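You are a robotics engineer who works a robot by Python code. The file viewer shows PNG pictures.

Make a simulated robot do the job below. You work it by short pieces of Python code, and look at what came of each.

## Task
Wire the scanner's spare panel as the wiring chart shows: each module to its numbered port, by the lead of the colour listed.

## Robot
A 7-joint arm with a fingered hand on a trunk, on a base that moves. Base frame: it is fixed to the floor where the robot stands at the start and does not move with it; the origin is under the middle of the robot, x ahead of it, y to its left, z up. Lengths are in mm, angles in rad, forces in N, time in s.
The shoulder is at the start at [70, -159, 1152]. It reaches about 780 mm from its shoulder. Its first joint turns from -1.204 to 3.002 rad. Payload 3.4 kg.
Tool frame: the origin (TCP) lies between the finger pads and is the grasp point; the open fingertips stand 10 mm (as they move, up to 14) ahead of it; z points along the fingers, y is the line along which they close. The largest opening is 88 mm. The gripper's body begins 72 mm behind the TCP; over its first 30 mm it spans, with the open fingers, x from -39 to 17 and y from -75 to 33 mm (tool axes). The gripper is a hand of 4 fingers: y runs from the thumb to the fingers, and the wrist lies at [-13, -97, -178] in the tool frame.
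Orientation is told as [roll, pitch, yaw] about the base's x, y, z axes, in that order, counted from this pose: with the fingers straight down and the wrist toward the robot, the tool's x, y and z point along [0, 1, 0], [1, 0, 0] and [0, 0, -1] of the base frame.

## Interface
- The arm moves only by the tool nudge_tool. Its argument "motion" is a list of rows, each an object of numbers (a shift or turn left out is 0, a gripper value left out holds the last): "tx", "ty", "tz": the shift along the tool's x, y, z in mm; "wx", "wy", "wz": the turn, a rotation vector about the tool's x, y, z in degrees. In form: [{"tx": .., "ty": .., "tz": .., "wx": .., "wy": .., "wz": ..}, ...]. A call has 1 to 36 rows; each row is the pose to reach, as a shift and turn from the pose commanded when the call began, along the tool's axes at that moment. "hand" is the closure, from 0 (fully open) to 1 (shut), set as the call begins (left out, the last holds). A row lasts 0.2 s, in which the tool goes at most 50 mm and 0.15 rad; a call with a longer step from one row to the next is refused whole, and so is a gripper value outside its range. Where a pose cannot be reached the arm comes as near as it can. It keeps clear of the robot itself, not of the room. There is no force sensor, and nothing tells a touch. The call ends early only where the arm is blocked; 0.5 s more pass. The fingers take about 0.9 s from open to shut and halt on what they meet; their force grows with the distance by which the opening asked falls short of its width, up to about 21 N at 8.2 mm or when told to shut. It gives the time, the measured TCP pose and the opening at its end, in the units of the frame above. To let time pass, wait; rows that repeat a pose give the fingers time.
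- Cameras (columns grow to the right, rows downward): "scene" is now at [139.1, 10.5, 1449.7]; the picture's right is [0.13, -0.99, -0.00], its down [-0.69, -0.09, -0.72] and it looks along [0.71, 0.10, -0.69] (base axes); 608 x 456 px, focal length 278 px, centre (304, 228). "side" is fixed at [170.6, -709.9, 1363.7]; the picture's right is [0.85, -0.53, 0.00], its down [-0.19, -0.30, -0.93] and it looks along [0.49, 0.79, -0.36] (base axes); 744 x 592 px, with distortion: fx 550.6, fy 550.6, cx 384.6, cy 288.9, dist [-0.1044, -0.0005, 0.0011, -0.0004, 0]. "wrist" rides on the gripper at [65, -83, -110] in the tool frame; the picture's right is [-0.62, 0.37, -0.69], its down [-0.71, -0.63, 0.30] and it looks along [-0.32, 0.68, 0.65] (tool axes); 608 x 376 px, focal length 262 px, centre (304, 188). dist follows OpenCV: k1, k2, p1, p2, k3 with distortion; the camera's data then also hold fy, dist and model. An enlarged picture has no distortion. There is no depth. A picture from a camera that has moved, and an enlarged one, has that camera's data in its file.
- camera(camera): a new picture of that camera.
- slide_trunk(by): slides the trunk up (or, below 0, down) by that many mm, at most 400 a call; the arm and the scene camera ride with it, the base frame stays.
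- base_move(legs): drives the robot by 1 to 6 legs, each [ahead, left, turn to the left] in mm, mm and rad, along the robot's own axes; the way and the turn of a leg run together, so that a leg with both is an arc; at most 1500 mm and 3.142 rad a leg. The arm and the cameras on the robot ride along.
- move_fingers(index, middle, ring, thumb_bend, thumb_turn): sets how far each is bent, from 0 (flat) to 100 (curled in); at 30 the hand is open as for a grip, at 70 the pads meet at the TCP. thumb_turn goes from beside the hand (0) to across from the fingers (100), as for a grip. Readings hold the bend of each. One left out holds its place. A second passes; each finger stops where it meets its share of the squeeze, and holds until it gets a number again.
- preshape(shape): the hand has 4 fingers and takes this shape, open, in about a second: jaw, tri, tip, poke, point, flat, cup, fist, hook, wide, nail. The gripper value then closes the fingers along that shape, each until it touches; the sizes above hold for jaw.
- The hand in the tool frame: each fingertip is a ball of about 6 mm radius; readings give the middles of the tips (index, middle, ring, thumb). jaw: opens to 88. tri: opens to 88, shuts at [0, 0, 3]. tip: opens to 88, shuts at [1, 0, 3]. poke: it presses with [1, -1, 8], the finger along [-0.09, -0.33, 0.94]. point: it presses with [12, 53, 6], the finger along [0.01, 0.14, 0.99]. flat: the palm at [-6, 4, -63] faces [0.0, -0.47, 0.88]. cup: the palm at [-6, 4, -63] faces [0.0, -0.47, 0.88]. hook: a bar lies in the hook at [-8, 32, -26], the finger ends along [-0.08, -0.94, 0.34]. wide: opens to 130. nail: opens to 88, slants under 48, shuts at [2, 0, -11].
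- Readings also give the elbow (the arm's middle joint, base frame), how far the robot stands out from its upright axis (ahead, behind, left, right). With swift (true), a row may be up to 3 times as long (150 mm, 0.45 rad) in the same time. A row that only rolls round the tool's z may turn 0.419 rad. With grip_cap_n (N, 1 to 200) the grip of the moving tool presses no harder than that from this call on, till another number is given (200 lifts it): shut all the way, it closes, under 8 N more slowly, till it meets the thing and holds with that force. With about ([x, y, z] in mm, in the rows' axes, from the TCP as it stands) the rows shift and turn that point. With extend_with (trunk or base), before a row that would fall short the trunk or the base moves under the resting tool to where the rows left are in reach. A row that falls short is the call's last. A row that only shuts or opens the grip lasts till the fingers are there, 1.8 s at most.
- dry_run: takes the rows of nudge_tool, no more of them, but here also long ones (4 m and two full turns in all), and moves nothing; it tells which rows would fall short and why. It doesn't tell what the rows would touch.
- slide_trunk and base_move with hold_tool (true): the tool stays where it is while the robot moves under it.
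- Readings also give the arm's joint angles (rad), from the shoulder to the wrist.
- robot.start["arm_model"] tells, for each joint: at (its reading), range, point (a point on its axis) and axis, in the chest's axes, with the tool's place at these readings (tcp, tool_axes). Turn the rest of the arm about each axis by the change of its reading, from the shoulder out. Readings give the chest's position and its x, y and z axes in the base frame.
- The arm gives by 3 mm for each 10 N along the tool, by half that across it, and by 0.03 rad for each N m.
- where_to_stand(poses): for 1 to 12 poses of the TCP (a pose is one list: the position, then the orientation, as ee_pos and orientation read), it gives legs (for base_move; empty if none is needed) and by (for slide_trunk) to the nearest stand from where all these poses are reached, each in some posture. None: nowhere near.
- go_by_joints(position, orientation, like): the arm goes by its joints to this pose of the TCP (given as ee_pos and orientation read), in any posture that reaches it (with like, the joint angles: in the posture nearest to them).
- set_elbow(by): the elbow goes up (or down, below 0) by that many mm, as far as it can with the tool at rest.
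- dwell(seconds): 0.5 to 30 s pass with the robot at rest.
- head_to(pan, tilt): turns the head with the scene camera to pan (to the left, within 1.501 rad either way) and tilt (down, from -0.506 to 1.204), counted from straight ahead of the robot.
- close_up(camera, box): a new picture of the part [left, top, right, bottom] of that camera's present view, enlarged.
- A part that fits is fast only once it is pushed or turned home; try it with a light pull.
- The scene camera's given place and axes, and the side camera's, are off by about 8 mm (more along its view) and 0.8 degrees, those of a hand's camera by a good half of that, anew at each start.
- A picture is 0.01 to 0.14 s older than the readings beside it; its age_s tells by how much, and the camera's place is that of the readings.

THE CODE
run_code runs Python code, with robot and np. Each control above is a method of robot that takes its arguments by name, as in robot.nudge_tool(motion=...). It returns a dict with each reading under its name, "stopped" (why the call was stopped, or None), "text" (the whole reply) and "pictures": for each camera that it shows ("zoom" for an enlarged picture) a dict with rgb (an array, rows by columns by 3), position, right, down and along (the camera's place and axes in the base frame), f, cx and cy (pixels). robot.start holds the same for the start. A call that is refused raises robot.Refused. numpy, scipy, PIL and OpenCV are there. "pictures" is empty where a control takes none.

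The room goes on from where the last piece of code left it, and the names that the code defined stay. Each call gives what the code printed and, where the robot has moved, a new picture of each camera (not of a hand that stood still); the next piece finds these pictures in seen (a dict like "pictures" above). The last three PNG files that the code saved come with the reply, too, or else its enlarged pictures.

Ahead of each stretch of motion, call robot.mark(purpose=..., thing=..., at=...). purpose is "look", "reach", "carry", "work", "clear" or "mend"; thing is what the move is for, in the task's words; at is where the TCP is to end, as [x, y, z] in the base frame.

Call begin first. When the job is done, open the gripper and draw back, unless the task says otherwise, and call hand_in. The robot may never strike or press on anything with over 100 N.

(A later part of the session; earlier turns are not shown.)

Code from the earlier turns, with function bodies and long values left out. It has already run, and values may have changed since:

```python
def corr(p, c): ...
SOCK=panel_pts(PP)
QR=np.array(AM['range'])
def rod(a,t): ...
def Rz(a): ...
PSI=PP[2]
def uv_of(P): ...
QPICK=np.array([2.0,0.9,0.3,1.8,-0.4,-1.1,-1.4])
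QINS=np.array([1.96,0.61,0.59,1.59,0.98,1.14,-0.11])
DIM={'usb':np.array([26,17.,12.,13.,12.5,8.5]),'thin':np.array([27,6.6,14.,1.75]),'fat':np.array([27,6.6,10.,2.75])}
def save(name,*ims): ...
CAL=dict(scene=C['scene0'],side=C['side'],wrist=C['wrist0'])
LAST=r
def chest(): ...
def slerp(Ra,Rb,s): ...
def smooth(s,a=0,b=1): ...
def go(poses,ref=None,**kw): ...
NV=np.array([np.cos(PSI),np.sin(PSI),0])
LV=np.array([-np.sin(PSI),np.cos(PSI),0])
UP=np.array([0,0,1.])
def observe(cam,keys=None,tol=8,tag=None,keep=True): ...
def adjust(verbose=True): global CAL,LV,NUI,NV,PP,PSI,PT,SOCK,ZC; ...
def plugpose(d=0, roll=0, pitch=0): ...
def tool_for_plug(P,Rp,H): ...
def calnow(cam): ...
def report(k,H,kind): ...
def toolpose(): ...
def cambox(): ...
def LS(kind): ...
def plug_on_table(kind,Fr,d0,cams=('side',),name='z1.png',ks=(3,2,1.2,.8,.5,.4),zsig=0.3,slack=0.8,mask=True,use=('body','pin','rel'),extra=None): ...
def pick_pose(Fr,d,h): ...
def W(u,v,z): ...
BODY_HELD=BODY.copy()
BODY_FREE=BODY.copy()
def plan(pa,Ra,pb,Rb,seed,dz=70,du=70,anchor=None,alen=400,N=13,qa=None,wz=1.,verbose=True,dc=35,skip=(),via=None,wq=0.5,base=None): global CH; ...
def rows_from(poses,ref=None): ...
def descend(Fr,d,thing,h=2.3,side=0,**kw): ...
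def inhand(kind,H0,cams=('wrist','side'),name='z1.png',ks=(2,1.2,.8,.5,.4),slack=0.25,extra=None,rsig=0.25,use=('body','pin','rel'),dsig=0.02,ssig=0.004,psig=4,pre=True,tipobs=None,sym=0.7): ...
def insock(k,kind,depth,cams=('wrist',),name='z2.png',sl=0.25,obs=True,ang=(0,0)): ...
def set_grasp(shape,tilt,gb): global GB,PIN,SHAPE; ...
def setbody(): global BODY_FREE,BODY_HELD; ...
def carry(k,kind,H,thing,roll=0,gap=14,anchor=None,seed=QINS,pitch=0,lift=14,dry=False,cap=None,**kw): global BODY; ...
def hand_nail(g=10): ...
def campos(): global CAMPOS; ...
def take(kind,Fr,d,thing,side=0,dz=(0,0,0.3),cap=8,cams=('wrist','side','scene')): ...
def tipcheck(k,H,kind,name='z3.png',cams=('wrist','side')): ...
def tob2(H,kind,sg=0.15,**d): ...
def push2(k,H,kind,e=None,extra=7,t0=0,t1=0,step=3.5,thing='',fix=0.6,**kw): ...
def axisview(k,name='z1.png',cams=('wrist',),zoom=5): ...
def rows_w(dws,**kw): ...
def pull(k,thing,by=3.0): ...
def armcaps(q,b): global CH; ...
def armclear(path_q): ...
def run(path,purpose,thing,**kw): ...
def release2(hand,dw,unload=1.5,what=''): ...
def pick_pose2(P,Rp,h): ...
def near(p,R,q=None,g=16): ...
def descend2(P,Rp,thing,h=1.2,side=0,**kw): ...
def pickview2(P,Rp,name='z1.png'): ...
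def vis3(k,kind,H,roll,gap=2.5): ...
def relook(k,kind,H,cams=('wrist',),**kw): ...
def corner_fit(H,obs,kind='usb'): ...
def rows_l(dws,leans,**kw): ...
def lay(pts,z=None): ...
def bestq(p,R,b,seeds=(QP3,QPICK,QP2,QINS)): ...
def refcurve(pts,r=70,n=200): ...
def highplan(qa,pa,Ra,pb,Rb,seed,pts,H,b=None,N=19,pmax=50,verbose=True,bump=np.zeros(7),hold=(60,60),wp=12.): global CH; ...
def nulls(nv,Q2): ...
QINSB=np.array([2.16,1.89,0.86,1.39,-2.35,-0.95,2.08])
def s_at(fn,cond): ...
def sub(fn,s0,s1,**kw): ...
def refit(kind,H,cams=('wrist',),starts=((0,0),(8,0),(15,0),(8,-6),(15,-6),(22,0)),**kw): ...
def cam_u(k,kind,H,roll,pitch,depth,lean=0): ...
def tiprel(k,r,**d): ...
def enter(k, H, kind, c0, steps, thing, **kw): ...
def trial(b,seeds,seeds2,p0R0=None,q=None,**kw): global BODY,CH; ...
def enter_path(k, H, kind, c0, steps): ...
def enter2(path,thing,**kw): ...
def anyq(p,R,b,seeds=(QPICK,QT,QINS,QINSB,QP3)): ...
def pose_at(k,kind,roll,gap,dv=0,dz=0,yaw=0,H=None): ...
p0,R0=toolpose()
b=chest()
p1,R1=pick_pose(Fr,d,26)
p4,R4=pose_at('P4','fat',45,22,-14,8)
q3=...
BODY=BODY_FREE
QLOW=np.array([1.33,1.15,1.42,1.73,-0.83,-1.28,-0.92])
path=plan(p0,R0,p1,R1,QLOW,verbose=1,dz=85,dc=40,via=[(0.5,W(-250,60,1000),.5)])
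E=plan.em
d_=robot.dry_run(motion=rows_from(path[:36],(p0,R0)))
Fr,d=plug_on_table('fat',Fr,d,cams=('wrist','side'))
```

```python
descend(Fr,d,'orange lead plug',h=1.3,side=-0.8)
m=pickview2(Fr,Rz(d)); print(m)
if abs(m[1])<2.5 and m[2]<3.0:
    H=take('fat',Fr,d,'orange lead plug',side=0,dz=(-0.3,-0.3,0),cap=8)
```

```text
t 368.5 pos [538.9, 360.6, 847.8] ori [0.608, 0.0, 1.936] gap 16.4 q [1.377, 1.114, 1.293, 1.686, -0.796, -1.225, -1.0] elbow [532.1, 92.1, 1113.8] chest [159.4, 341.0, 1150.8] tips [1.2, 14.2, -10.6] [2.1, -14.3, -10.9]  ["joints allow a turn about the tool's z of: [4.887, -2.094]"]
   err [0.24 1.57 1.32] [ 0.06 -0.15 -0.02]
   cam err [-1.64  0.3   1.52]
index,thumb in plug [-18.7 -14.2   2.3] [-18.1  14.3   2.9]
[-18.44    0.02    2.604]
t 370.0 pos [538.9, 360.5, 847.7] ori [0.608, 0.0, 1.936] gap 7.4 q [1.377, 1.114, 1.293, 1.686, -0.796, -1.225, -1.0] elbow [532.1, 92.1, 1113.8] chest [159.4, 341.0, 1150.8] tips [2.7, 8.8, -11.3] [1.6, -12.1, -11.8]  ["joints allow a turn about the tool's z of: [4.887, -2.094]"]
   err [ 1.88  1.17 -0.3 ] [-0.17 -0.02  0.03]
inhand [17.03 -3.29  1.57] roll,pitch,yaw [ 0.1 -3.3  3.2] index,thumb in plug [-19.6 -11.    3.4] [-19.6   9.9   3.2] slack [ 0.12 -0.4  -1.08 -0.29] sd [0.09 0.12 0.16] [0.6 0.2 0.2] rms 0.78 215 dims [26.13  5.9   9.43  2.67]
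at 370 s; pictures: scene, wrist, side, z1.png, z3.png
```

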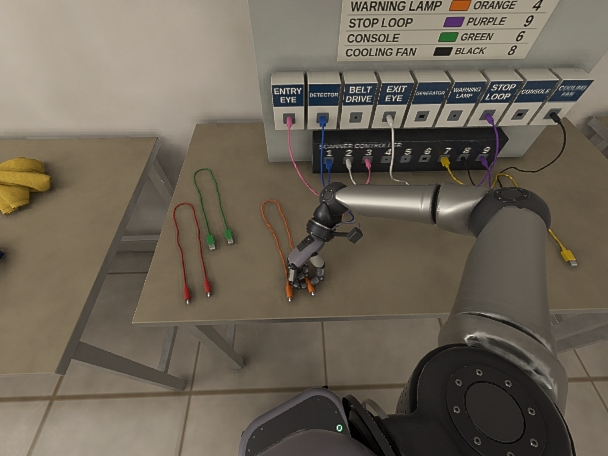

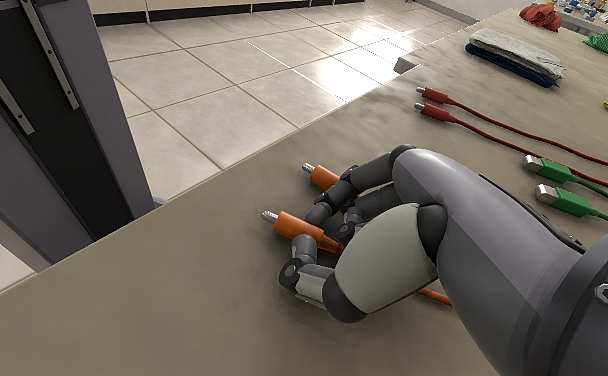

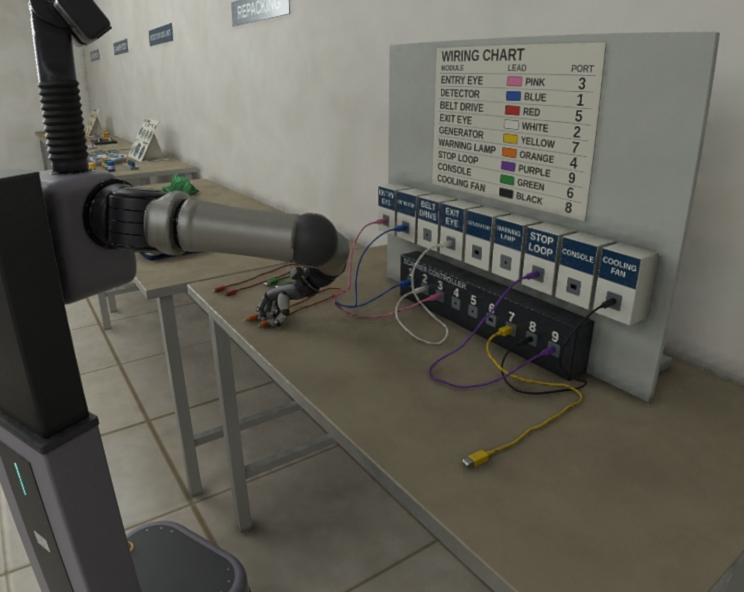

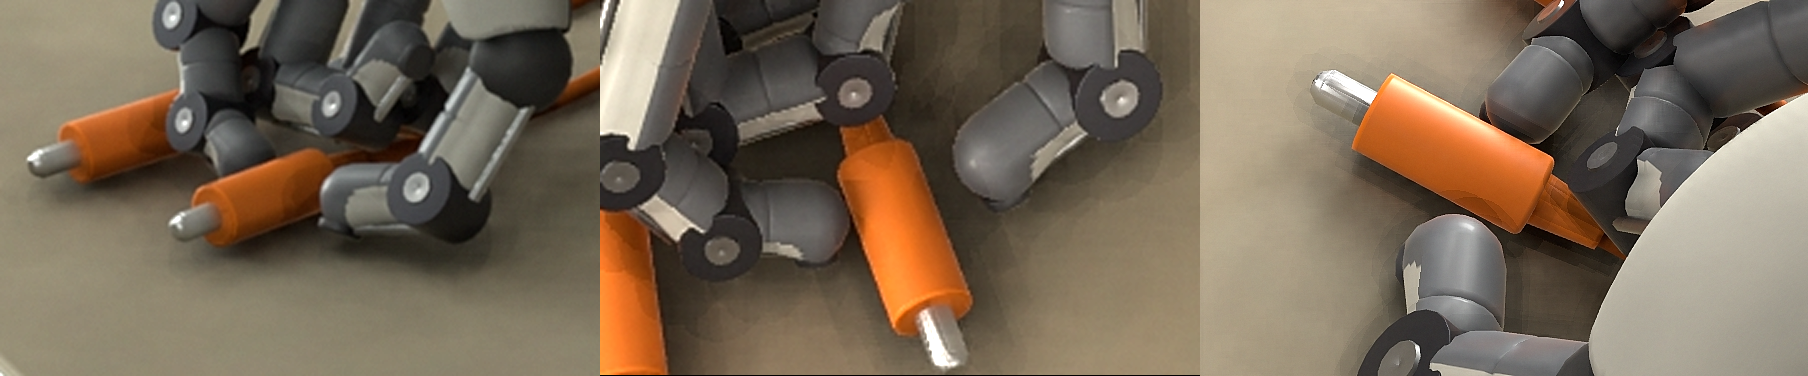

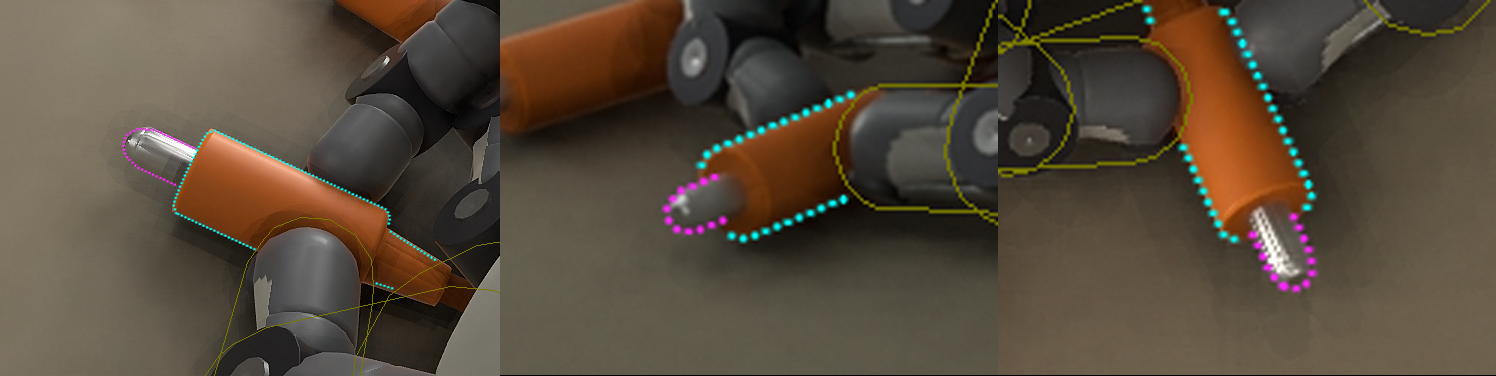

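```python
def carry2(p1,R1,seed,thing,cap=None,lift=14,minm=0.1,dry=False,**kw):
    global BODY
    BODY=BODY_HELD; p0,R0=toolpose(); kw.setdefault('verbose',1)
    path=([(p0+UP*lift*.3,R0),(p0+UP*lift,R0)] if lift else [])+plan(p0+UP*lift,R0,p1,R1,seed,**kw); E=plan.em; mg=np.minimum(E-QR[:,0],QR[:,1]-E).min(0); print('margins',mg.round(2),'lead',plan.clear[2].round()); armclear(E)
    d=robot.dry_run(motion=rows_from(path[:36],(p0,R0))); carry.path=path
    if dry or 'every row' not in d['text'] or len(path)>36 or mg.min()<minm: print('NOT MOVED',len(path),d['text'][:60]); return False
    run(path,'carry',thing,**({} if cap is None else dict(grip_cap_n=cap))); return True
Hx=(H[0],H[1]); p4,R4=pose_at('P4','fat',45,22,-12,8,H=H)
carry2(p4,R4,QINSB,'orange lead plug to port 4',dry=True,via=[(0.45,W(-305,70,975),.7),(0.8,W(-140,-5,950),1.)],dc=22)
print(near(p4,R4,g=11))
```

```text
rows 29 cost 15.3 q end [ 1.4   1.4   1.52  1.29 -1.64 -0.97  2.33] emulated [ 1.41  1.4   1.51  1.29 -1.64 -0.97  2.33] min margin 0.58 min clear z 24 u 15 lead 1
   0 [-352.  282.] 872.0 dir [-0.94 -0.34 -0.  ] clear z 24 u 167 lead 32 
   4 [-336.  227.] 970.0 dir [-0.99  0.09  0.07] clear z 119 u 177 lead 99 
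   8 [-322.  164.] 976.0 dir [-0.81  0.58  0.1 ] clear z 120 u 200 lead 89 
   12 [-301.  104.] 973.0 dir [-0.4   0.92  0.05] clear z 111 u 221 lead 102 
   16 [-262.   54.] 970.0 dir [ 0.13  0.99 -0.02] clear z 106 u 206 lead 113 
   20 [-203.   19.] 962.0 dir [ 0.63  0.77 -0.04] clear z 98 u 176 lead 94 
   24 [-126.   13.] 938.0 dir [ 0.94  0.34 -0.04] clear z 70 u 94 lead 47 
   28 [-47.  46.] 900.0 dir [ 0.99  0.06 -0.08] clear z 31 u 15 lead 1 
margins [1.32 0.58 1.   0.6  1.22 0.65 0.67] lead [ 32.  49.  83. 103.  99.  94.  91.  89.  89.  87.  88.  94. 102. 112. 120. 115. 113. 109. 107. 104.  94.  84.  74.  68.  47.  22.  11.   5.   1.]
arm clear of leads [ 33. 109. 140. 147. 168. 185. 172. 148. 121.  38.] min 30 of panel min 76
NOT MOVED 31 every row is in reach
fingertips at the last pose, as now be
{'white': (2, (-22, 7, -31, 6)), 'arm': 29}
at 370 s; pictures: scene, wrist, side
```

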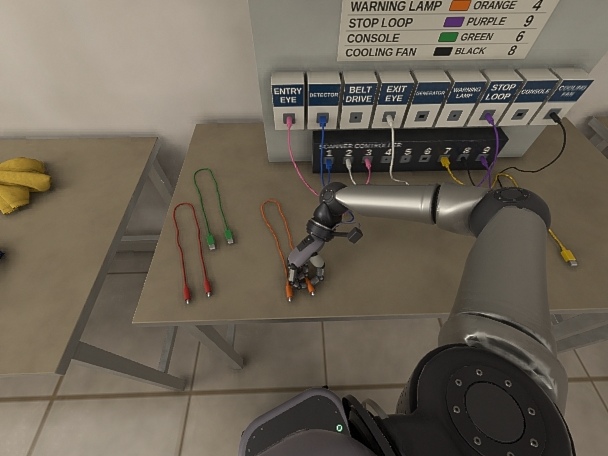

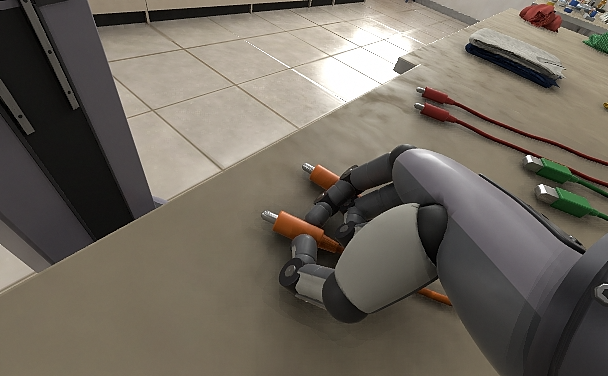

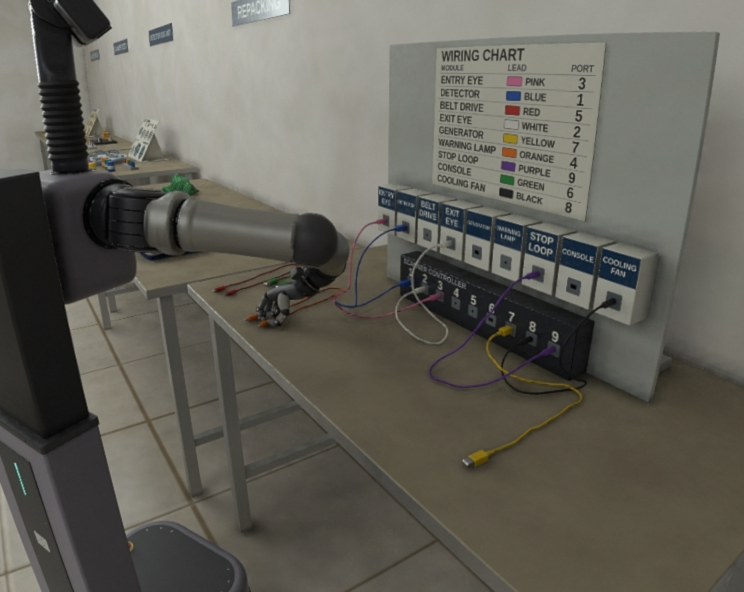

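```python
run(carry.path,'carry','orange lead plug to port 4',grip_cap_n=10)
observe('wrist',tol=6); observe('scene',tol=5); adjust(False); campos()
H=refit('fat',H,starts=((3,0),(9,0),(15,0),(9,6))); e=report('P4',H,'fat'); tipcheck('P4',H,'fat',cams=('wrist','side','scene')); print('camera u',max(uv_of(x)[0] for x in cambox()).round(1))
```

```text
t 376.8 pos [861.4, 142.1, 901.8] ori [0.501, 0.781, -1.583] gap 5.9 q [1.393, 1.391, 1.541, 1.29, -1.649, -0.977, 2.334] elbow [487.0, 30.7, 1134.0] chest [159.5, 340.4, 1150.3] tips [5.1, 8.2, -8.9] [5.0, -11.7, -11.8]  ["joints allow a turn about the tool's z of: [0.873, -1.047]"]
   err [2.73 1.69 1.76] [ 0.01 -0.1   0.12]
wrist376.8 saw ['P4', 'P5', 'P6']
scene376.8 saw ['M2', 'P4', 'M5', 'M7']
(3, 0) inhand [20.59 -2.47  0.14] roll,pitch,yaw [ -0.1 -11.6  -1.6] index,thumb in plug [-17.5 -11.2   2.1] [-19.3   8.7   4.8] 0.51 92
(9, 0) inhand [20.83 -3.18 -0.91] roll,pitch,yaw [ -0.1 -15.7   1.2] index,thumb in plug [-17.7 -11.    2.3] [-18.4   8.9   5. ] 0.47 86
(15, 0) inhand [20.63 -2.54  0.05] roll,pitch,yaw [  0.1 -11.9  -1.4] index,thumb in plug [-17.5 -11.2   2.1] [-19.2   8.7   4.8] 0.53 92
(9, 6) inhand [20.87 -3.22 -0.92] roll,pitch,yaw [  1.2 -15.4   1.2] index,thumb in plug [-17.7 -11.    2.5] [-18.4   8.9   4.7] 0.47 86
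inhand [20.82 -3.11 -0.76] roll,pitch,yaw [ -0.1 -15.1   0.8] index,thumb in plug [-17.7 -11.    2.3] [-18.5   8.9   5. ] slack [] sd [0.25 0.48 0.66] [0.6 1.7 1.2] rms 0.48 86 dims [26.06  5.87  9.41  2.68]
tip from socket (in,left,up) [-17.08 -15.99  11.86] face [-26.29 -14.39  10.77] yaw left -9.8 pitch up 6.7 roll 44.5
camera u -20.9
at 377 s; pictures: scene, wrist, side, z1.png, z3.png
```

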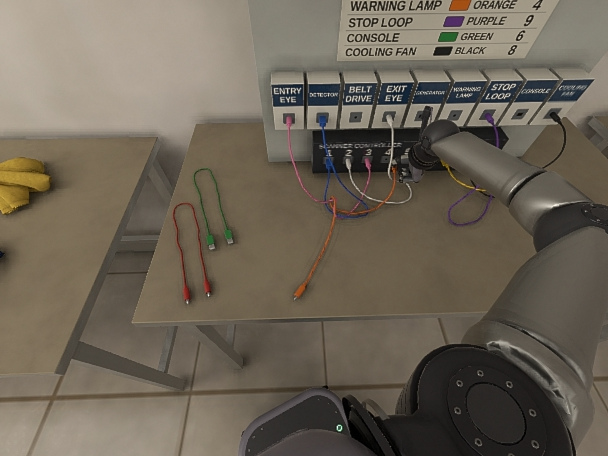

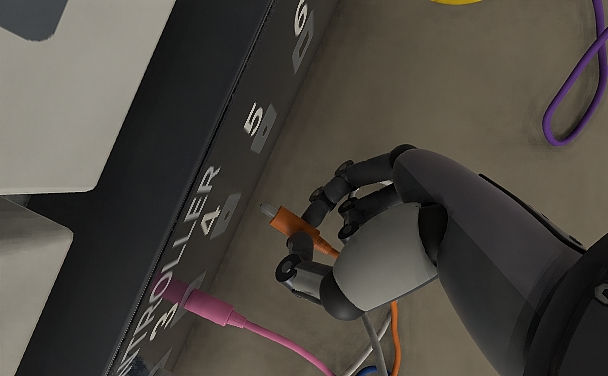

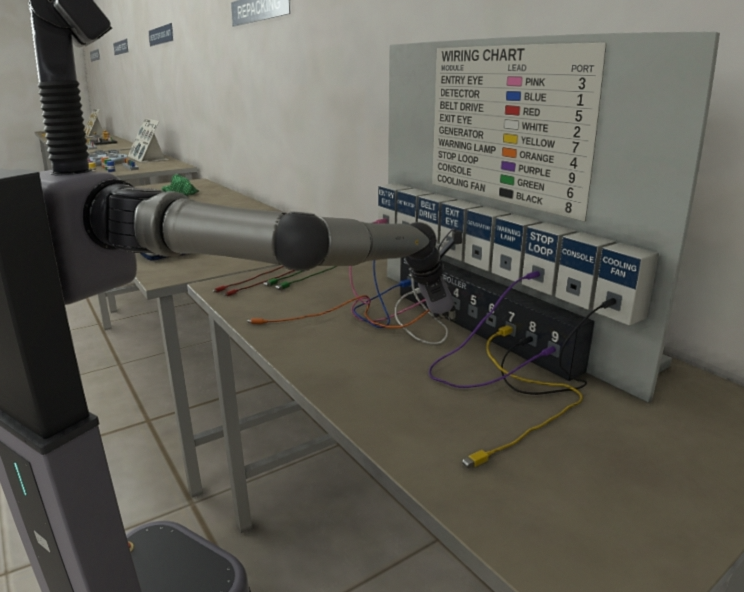

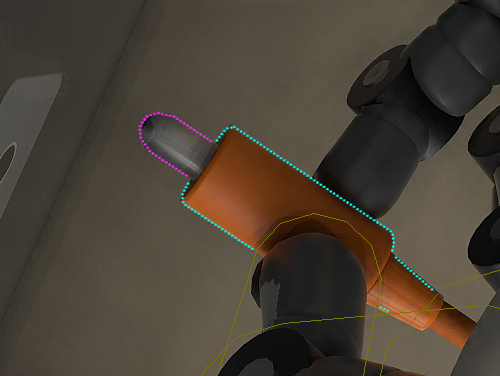

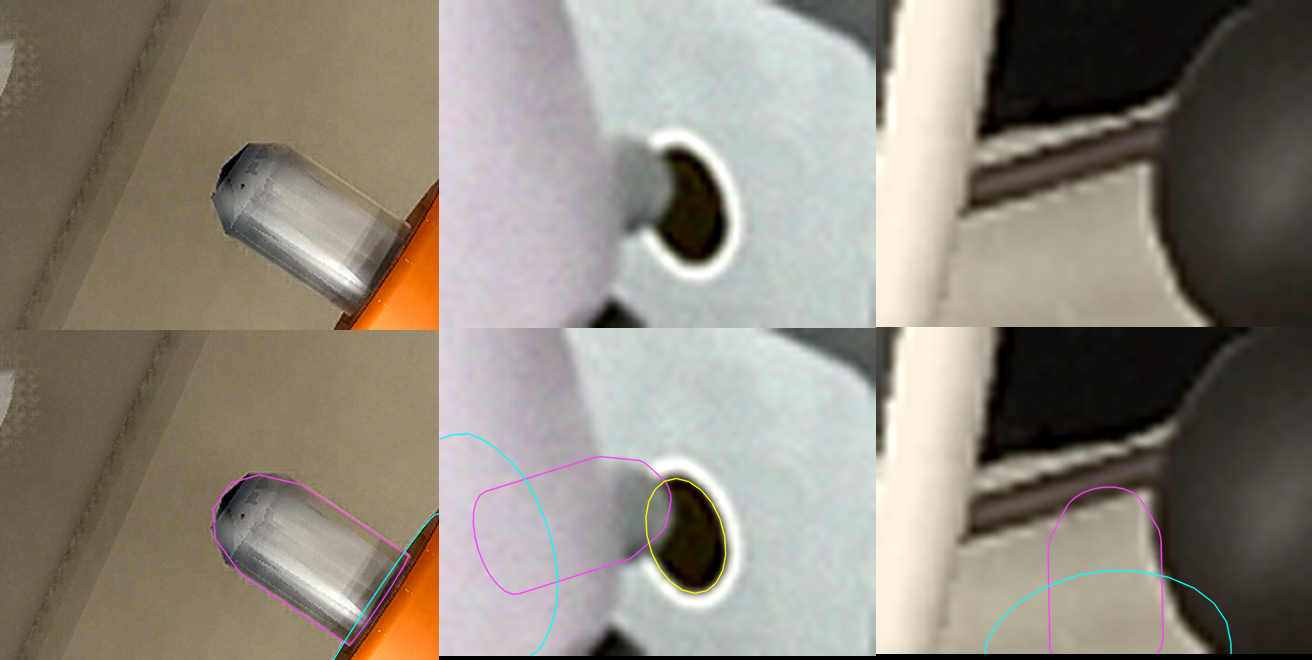

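```python
s=corr(robot.close_up(camera='side',box=[310,245,470,372])['pictures']['zoom'],CAL['side'])
c=corr(robot.close_up(camera='scene',box=[280,140,440,260])['pictures']['zoom'],calnow('scene'))
save('z1.png',np.clip(s['rgb']*1.5,0,255).astype(np.uint8)); save('z2.png',np.clip(c['rgb']*1.5,0,255).astype(np.uint8))
H=inhand('fat',H,cams=('wrist',),pre=False,tipobs=tob2(H,'fat',side=(2,7)),name='z3.png'); e=report('P4',H,'fat')
```

```text
inhand [20.78 -2.96 -0.54] roll,pitch,yaw [ -0.1 -14.3   0.3] index,thumb in plug [-17.7 -11.1   2.3] [-18.7   8.8   5. ] slack [] sd [0.12 0.14 0.18] [0.6 1.1 0.8] rms 0.48 87 dims [26.06  5.87  9.41  2.68]
tip from socket (in,left,up) [-16.98 -15.92  11.45] face [-26.21 -14.35  10.51] yaw left -9.7 pitch up 5.7 roll 44.6
at 377 s; pictures: z1.png, z2.png, z3.png
```

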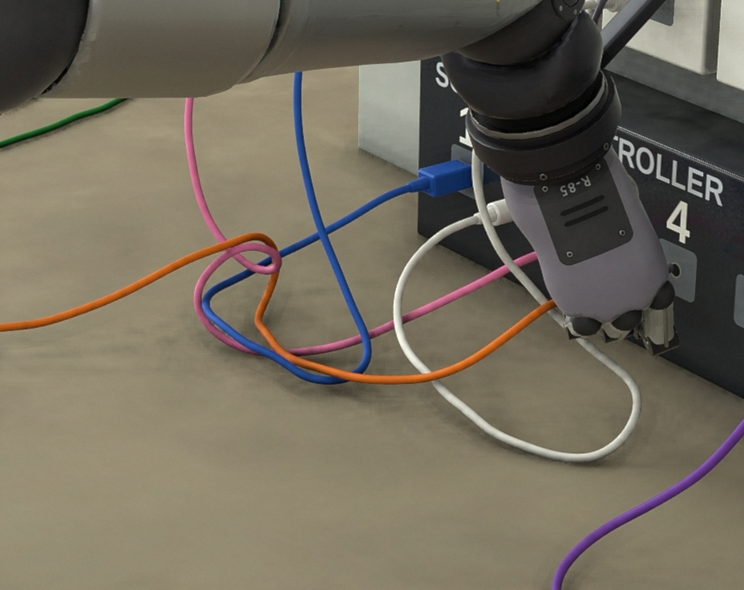

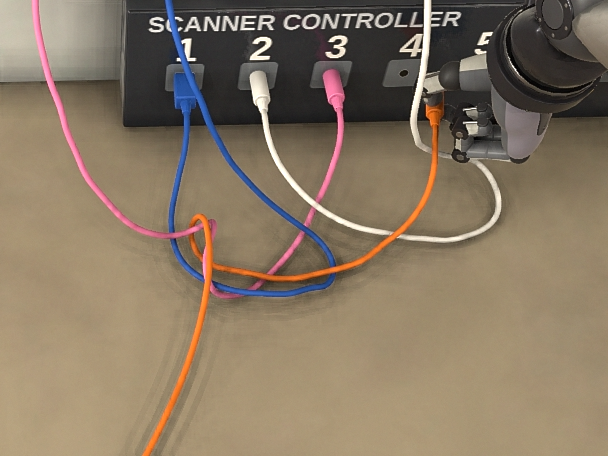

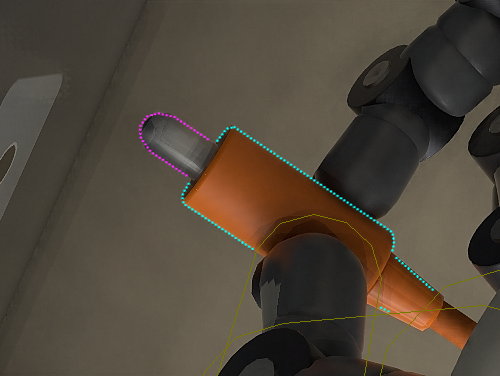

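```python
def Rplug(roll,pitch=0,yaw=0): return plugpose()@rod(np.array([1.,0,0]),np.radians(roll))@Rz(np.radians(yaw))@rod(np.array([0,1.,0]),-np.radians(pitch))
def rho(kind): return DIM[kind][3] if kind!='usb' else 0
def align3(k,H,kind,gap,roll,pitch=0,yaw=0,n=3,off=(0,0),**kw):
    p0,R0=toolpose(); B=plugpose(); R1=Rplug(roll,pitch,yaw)@H[1].T; r=rho(kind); th=H[0]+(LS(kind)-r)*H[1][:,0]; t0_=p0+R0@th; e=B.T@(SOCK[k]-NV*(gap+r)+LV*off[0]+UP*off[1]-t0_); path=[]
    for s in np.arange(1,n+1)/n:
        s2=smooth(s,-.25,1); s3=min(1,s*1.4); R=slerp(R0,R1,s3); path.append((t0_+B@(e*[s2,s3,s3])-R@th,R))
    return go(path,ref=(p0,R0),**kw)
def enter_path(k,H,kind,c0,steps,roll):
    # steps: (centre depth, plug pitch, hand lean, left bias, up bias[, roll change]); pitch and lean in the hand's own plane
    p0,R0=toolpose(); B=plugpose(); Br=Rplug(roll); tips=np.array(LAST['fingertips']); mid=(tips[0]+tips[3])/2; r=rho(kind); ex,ey=np.eye(3)[:2]
    ct=H[0]+H[1][:,0]*(LS(kind)-r); arm=Br.T@R0@(mid-ct); D=Br.T@R0@H[1][:,0]; ph0=np.arcsin(D[2]); yw0=np.arctan2(D[1],D[0]); path=[]
    off=p0+R0@ct-B@np.array(c0,float)
    for st in steps:
        c_,ph,la,bl,bu=st[:5]; ro=np.radians(st[5]) if len(st)>5 else 0; f=float(np.clip((c_+r+1)/4,0,1))
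        T=rod(ex,ro)@Rz(yw0*(1-f))@rod(ey,-np.radians(ph))@(Rz(yw0)@rod(ey,-ph0)).T
        R=Br@rod(ex,ro)@rod(ey,-np.radians(la))@Rz(-yw0*f)@Br.T@R0
        path.append((off+B@np.array([c_,bl,bu])+Br@T@arm-R@mid,R))
    return path
def cam_us(path):
    p0,R0=toolpose(); cb=(cambox()-p0)@R0; return np.array([((p_+cb@R_.T-SOCK['P5'])@NV).max() for p_,R_ in path]).round(1)
def centre(k,H,kind):
    p,R=toolpose(); return plugpose().T@(p+R@(H[0]+H[1][:,0]*(LS(kind)-rho(kind)))-SOCK[k])
for pit in (8,10,12):
    p_,R_=tool_for_plug(SOCK['P4']-NV*2.4-Rplug(45,pit)[:,0]*LS('fat'),Rplug(45,pit),H); print(pit,cam_us([(p_,R_)]),near(p_,R_,g=11))
robot.mark(purpose='carry',thing='orange lead plug to port 4',at=p_.tolist())
align3('P4',H,'fat',gap=2.6,roll=45,pitch=9,n=4)
observe('wrist',tol=5); observe('scene',tol=5); adjust(False)
H=inhand('fat',H,cams=('wrist',),pre=False,ks=(2,1.2,.7,.5,.4)); e=report('P4',H,'fat'); tipcheck('P4',H,'fat',cams=('wrist','side','scene')); print(centre('P4',H,'fat'),cam_us([toolpose()]))
```

```text
8 [-4.4] {'white': (-6, (-24, 21, -40, 7)), 'arm': 11}
10 [-8.6] {'white': (-7, (-24, 21, -40, 7)), 'arm': 10}
12 [-12.9] {'white': (-6, (-24, 21, -40, 7)), 'arm': 8}
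t 377.9 pos [874.8, 156.8, 888.5] ori [0.52, 0.784, -1.513] gap 5.9 q [1.374, 1.323, 1.527, 1.208, -1.609, -0.927, 2.255] elbow [500.0, 44.5, 1131.1] chest [159.6, 340.5, 1150.4] tips [5.1, 8.2, -8.9] [5.0, -11.7, -11.8]  ["joints allow a turn about the tool's z of: [0.698, -1.047]"]
   err [-0.09  0.66 -0.21] [-0.15 -0.27 -0.14]
wrist377.9 saw ['P4', 'P5', 'P6']
scene377.9 saw ['M2', 'M5', 'M7']
inhand [20.88 -3.22 -0.94] roll,pitch,yaw [ -0.2 -15.5   1. ] index,thumb in plug [-17.7 -11.1   2.2] [-18.4   8.8   4.9] slack [] sd [0.25 0.51 0.7 ] [0.6 1.9 1.4] rms 0.51 86 dims [26.05  5.86  9.41  2.69]
tip from socket (in,left,up) [-3.45 -0.71  0.99] face [-12.7    0.41  -0.31] yaw left -6.9 pitch up 8.0 roll 44.6
[-6.083 -0.393  0.619] [-8.]
at 378 s; pictures: scene, wrist, side, z1.png, z3.png
```

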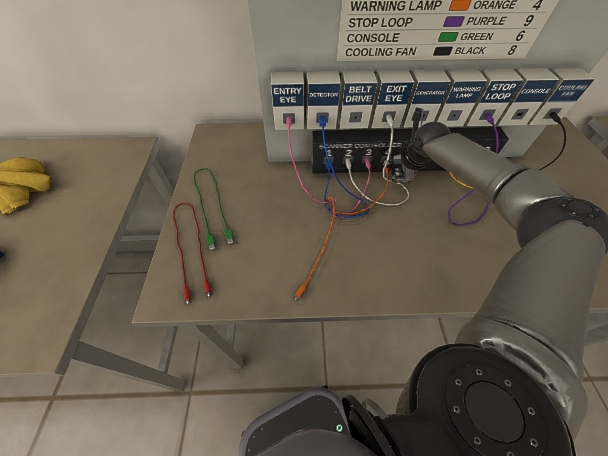

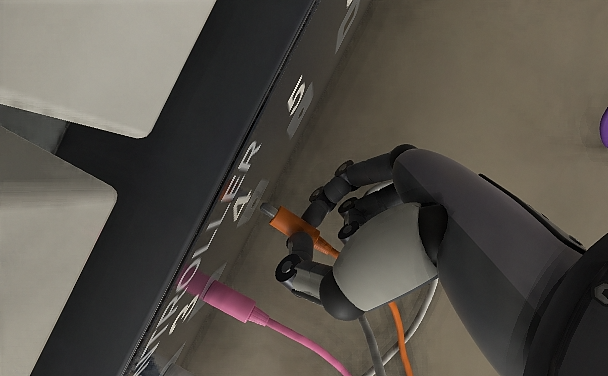

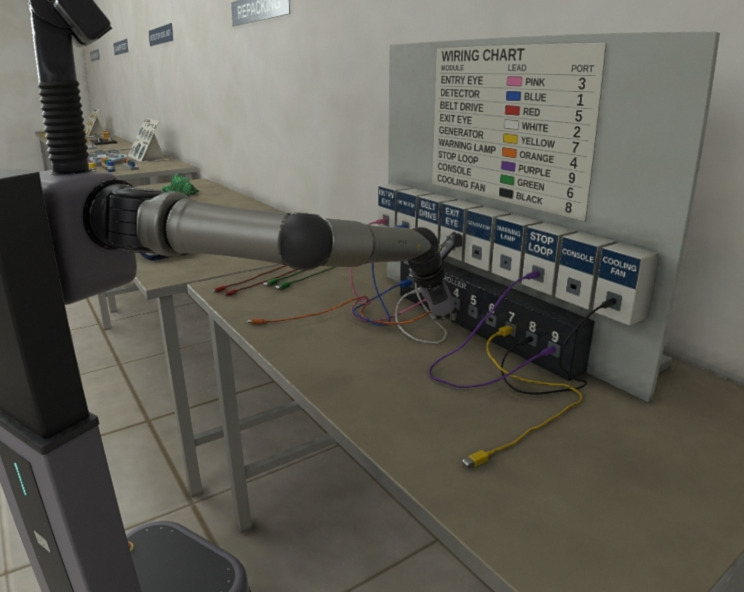

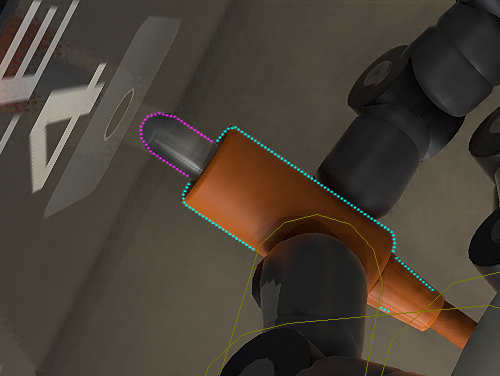

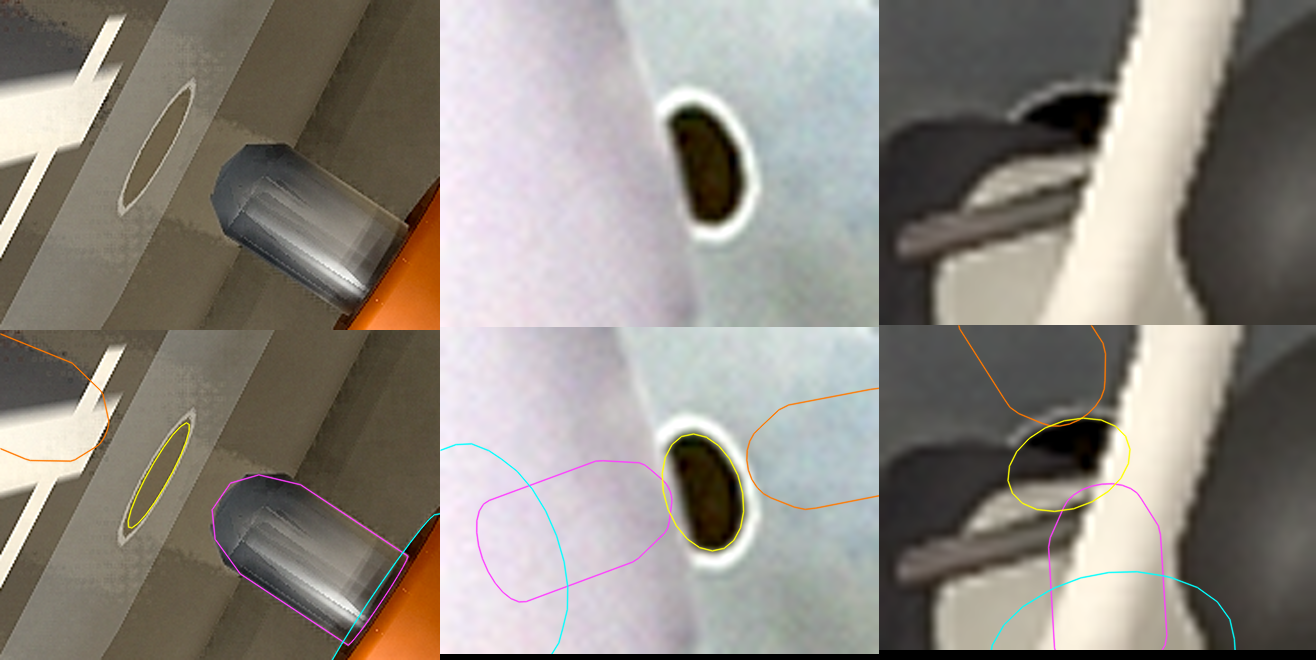

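```python
pth=enter_path('P4',H,'fat',(-6.1,-0.35,0.2),[(-3.6,10,0,0,0),(-1.2,9.5,0,0,0),(0.8,7.5,0.5,0,0),(1.8,4,2,0.2,0),(3.0,1,3.5,0.5,0),(4.6,0,4.5,0.9,0)],45); print(cam_us(pth))
enter2(pth,'orange lead plug into port 4',grip_cap_n=200)
observe('wrist',tol=5); adjust(False)
Hs=insock('P4','fat',5.2,cams=('wrist',),sl=0.4,obs=False); axisview('P4',cams=('wrist','scene'))
```

```text
[-5.5 -2.4 -1.1 -3.3 -5.2 -5.7]
t 379.8 pos [885.2, 157.0, 893.2] ori [0.578, 0.785, -1.534] gap 4.4 q [1.382, 1.314, 1.515, 1.208, -1.662, -0.89, 2.353] elbow [502.4, 44.8, 1129.6] chest [160.7, 339.8, 1151.4] tips [3.4, 6.5, -10.3] [2.6, -10.8, -10.7]  ["joints allow a turn about the tool's z of: [0.698, -0.873]"]
lag [ 2.4 -0.1  0.2] camera u -7.6
wrist379.8 saw []
insock P4 depth 2.78 gap 6.63 pitch up,yaw left [ 3.  -4.5] slack [-0.13  0.23] rms 0.56 59 index,thumb in plug [-16.9  -9.5  -3.2] [-17.8   2.8   9. ]
at 380 s; pictures: scene, wrist, side, z2.png, z1.png
```

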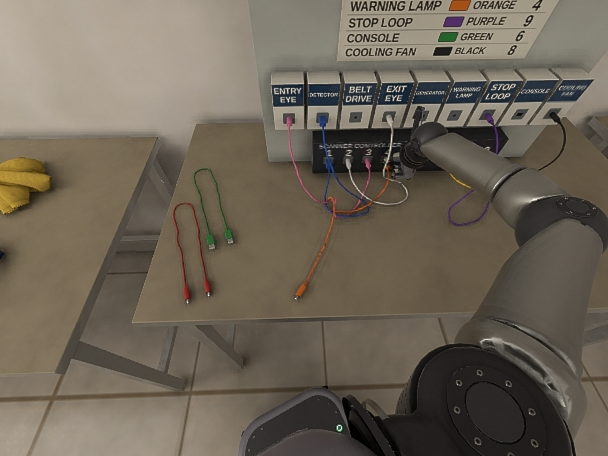

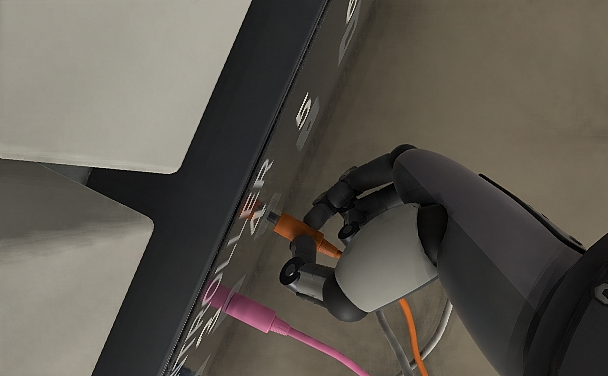

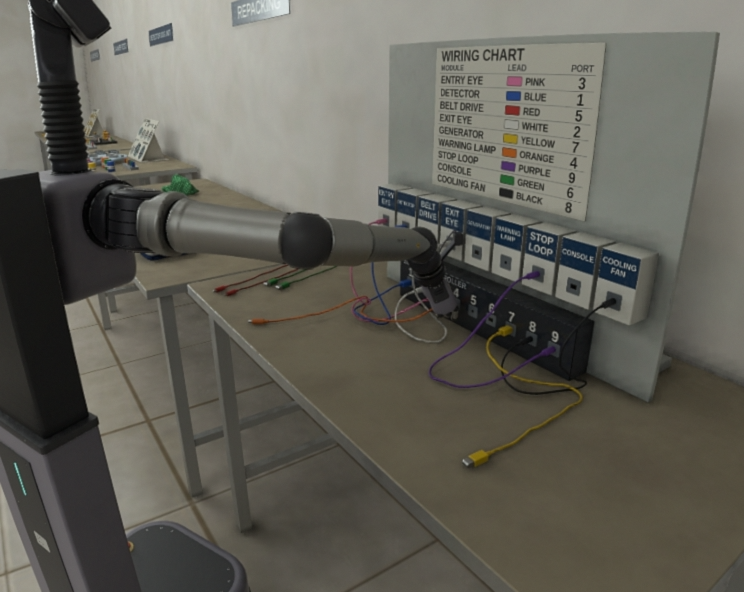

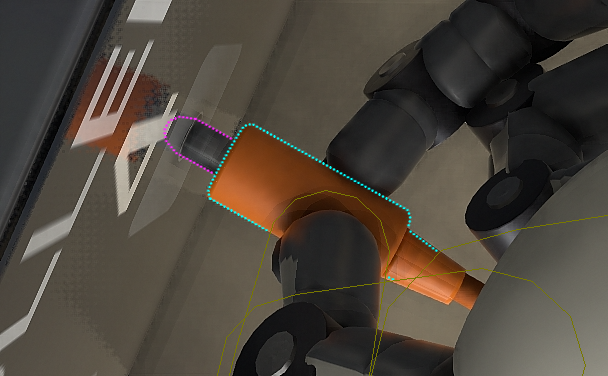

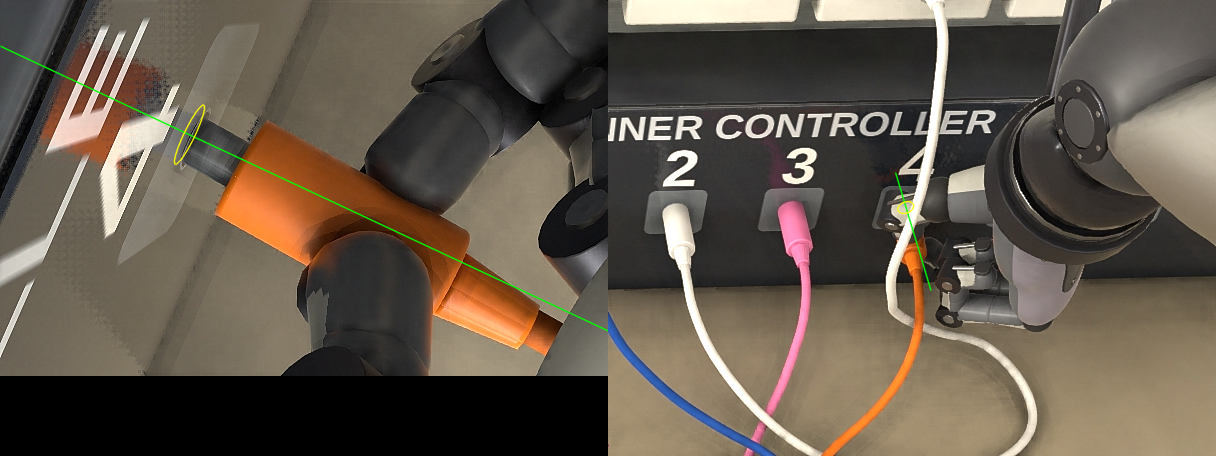

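```python
observe('scene',tol=5); adjust(False)
Hs=insock('P4','fat',3,cams=('wrist','scene'),sl=0.5,obs=False,ang=(3,-4))
```

```text
scene379.8 saw ['M2', 'M5', 'M7']
insock P4 depth 2.73 gap 6.68 pitch up,yaw left [ 2.7 -4.4] slack [-0.16  0.23  0.78 -0.08] rms 0.76 70 index,thumb in plug [-16.9  -9.5  -3.3] [-17.8   2.8   8.9]
at 380 s; pictures: z2.png
```

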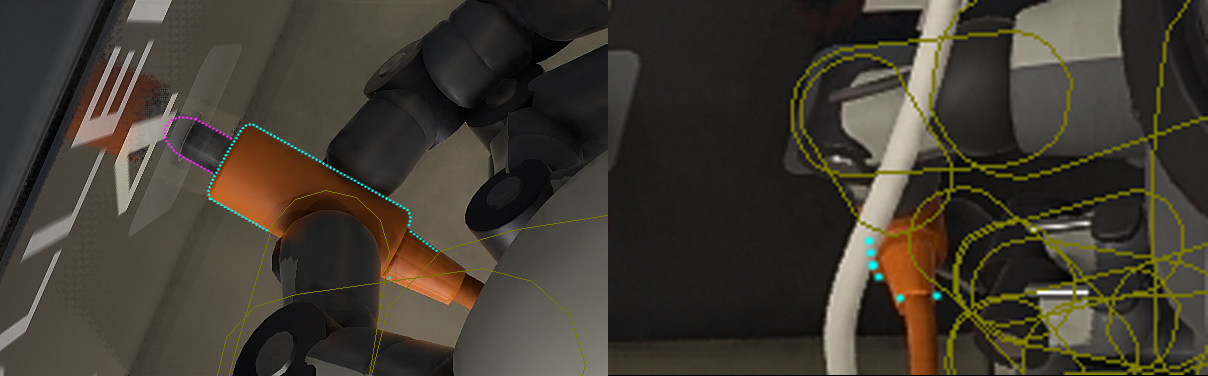

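```python
robot.mark(purpose='work',thing='orange lead plug into port 4',at=(toolpose()[0]+NV*4-LV*2+UP*1.3).tolist())
rows_w([[-0.5,-1.3,0.9],[0,-2.1,1.4],[2.5,-1.8,1.4],[5,-1.3,1.4]],grip_cap_n=200)
observe('wrist',tol=5); adjust(False)
Hs=insock('P4','fat',5.5,cams=('wrist',),sl=0.4,obs=False); axisview('P4')
```

```text
t 381.1 pos [888.4, 154.2, 894.8] ori [0.578, 0.785, -1.536] gap 4.2 q [1.386, 1.302, 1.515, 1.18, -1.646, -0.895, 2.332] elbow [506.1, 47.2, 1130.3] chest [158.9, 339.4, 1150.1] tips [3.4, 6.5, -10.3] [2.3, -11.9, -12.3]  ["joints allow a turn about the tool's z of: [0.698, -0.873]"]
went [ 2.23 -3.26  2.18] lag [ 5.2  1.9 -0.6] camera u -5.1
wrist381.1 saw []
insock P4 depth 4.30 gap 5.11 pitch up,yaw left [-0.7 -0.4] slack [ 0.33 -0.75] rms 0.73 58 index,thumb in plug [-16.2 -11.   -2.7] [-18.2   1.3  11.1]
at 381 s; pictures: scene, wrist, side, z2.png, z1.png
```

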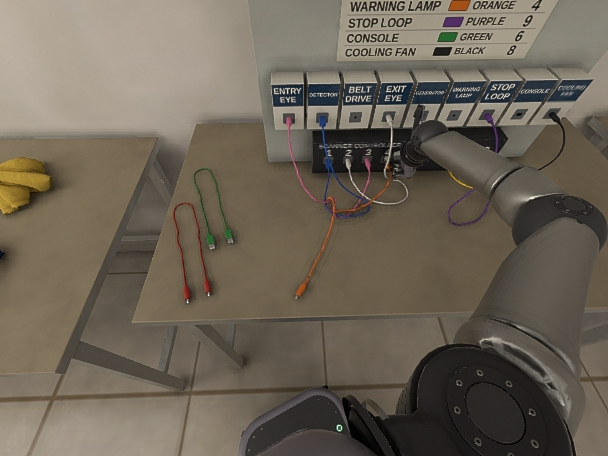

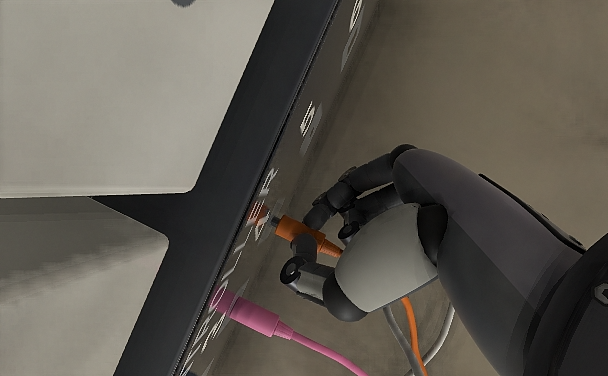

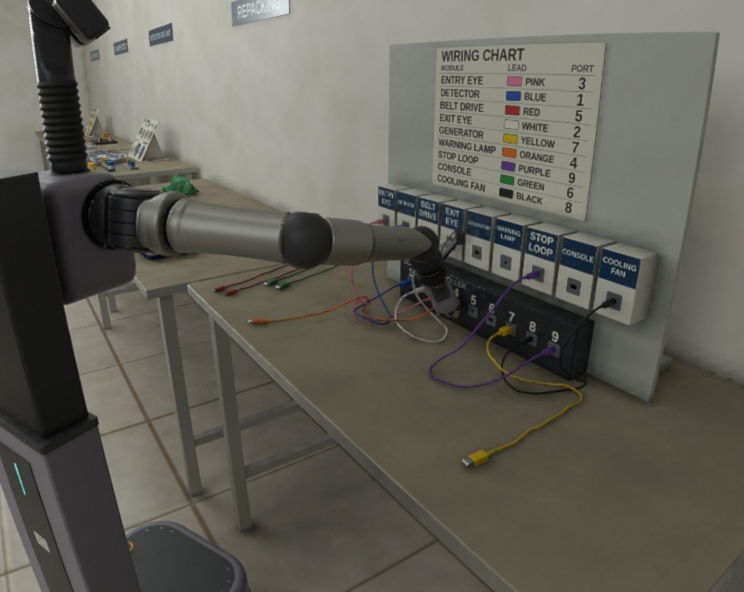

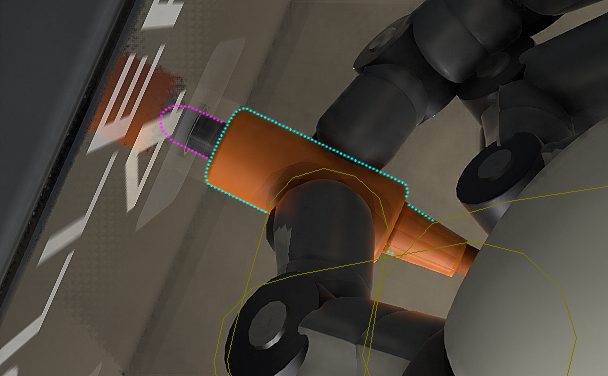

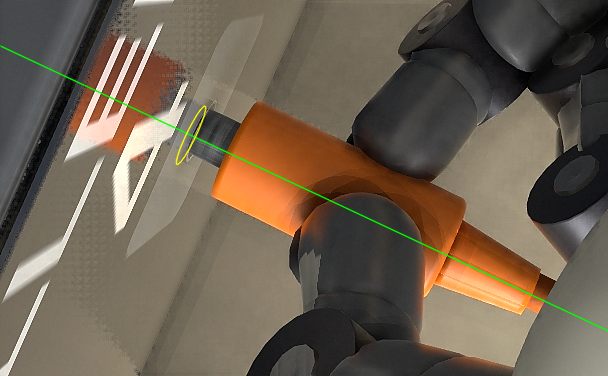

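```python
robot.mark(purpose='work',thing='orange lead plug into port 4',at=(toolpose()[0]+NV*5).tolist())
rows_w([[2.5,0.8,-0.3],[5,1.5,-0.5],[7,2.0,-0.6]],grip_cap_n=200)
axisview('P4')
```

```text
t 382.3 pos [893.0, 154.2, 895.0] ori [0.58, 0.784, -1.536] gap 4.2 q [1.388, 1.276, 1.513, 1.138, -1.637, -0.895, 2.316] elbow [510.9, 50.1, 1129.2] chest [158.5, 338.9, 1150.1] tips [3.4, 6.5, -10.3] [1.3, -10.6, -12.1]  ["joints allow a turn about the tool's z of: [0.698, -1.047]"]
went [5.88 0.5  0.21] lag [ 6.3  3.4 -1.4] camera u 1.1
at 382 s; pictures: scene, wrist, side, z1.png
```

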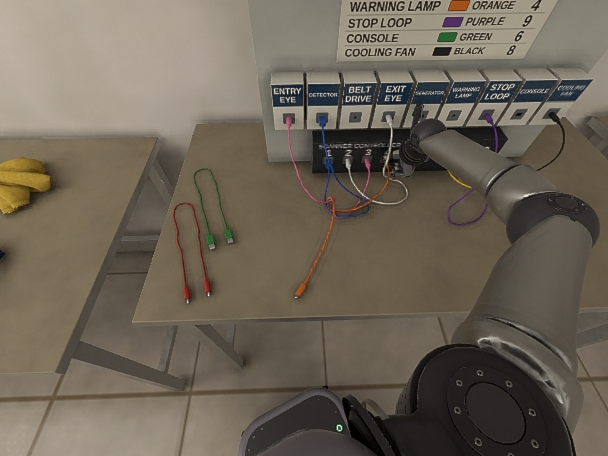

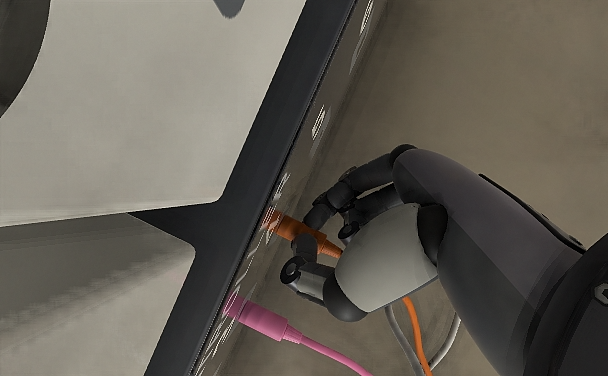

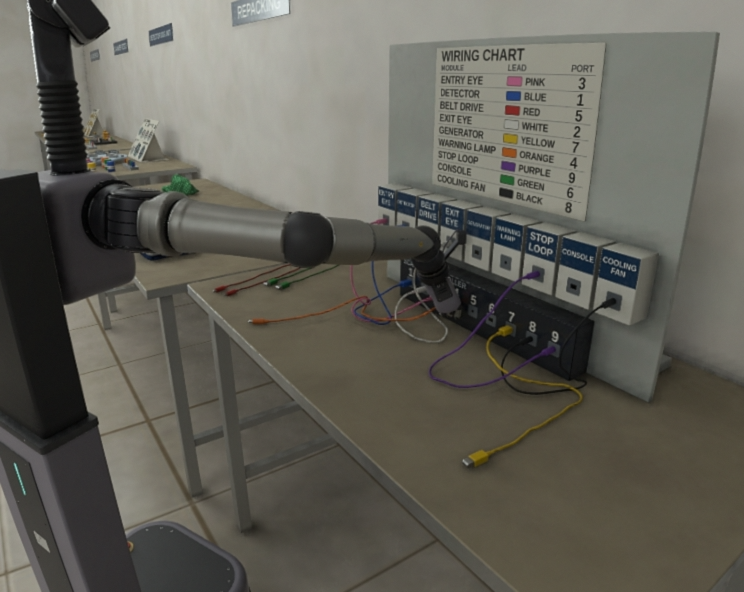

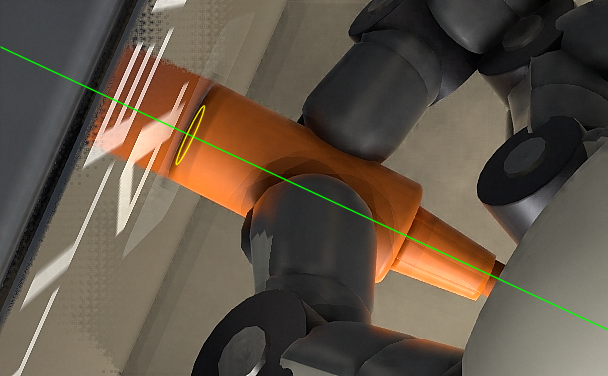

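```python
push2.lag=push2.lag*[1,1.2,1.2]
pull('P4','orange lead plug in port 4',by=3.8)
```

```text
t 383.3 pos [892.0, 156.1, 894.1] ori [0.584, 0.788, -1.531] gap 3.5 q [1.395, 1.302, 1.508, 1.183, -1.648, -0.89, 2.337] elbow [503.8, 47.5, 1132.8] chest [161.4, 340.4, 1150.2] tips [3.4, 6.5, -10.3] [4.2, -10.5, -11.1]  ["joints allow a turn about the tool's z of: [0.698, -0.873]"]
went [-1.38  1.56  0.69] lag [-2.4 -0.4 -1.2] camera u -0.7
at 383 s; pictures: scene, wrist, side, z2.png
```

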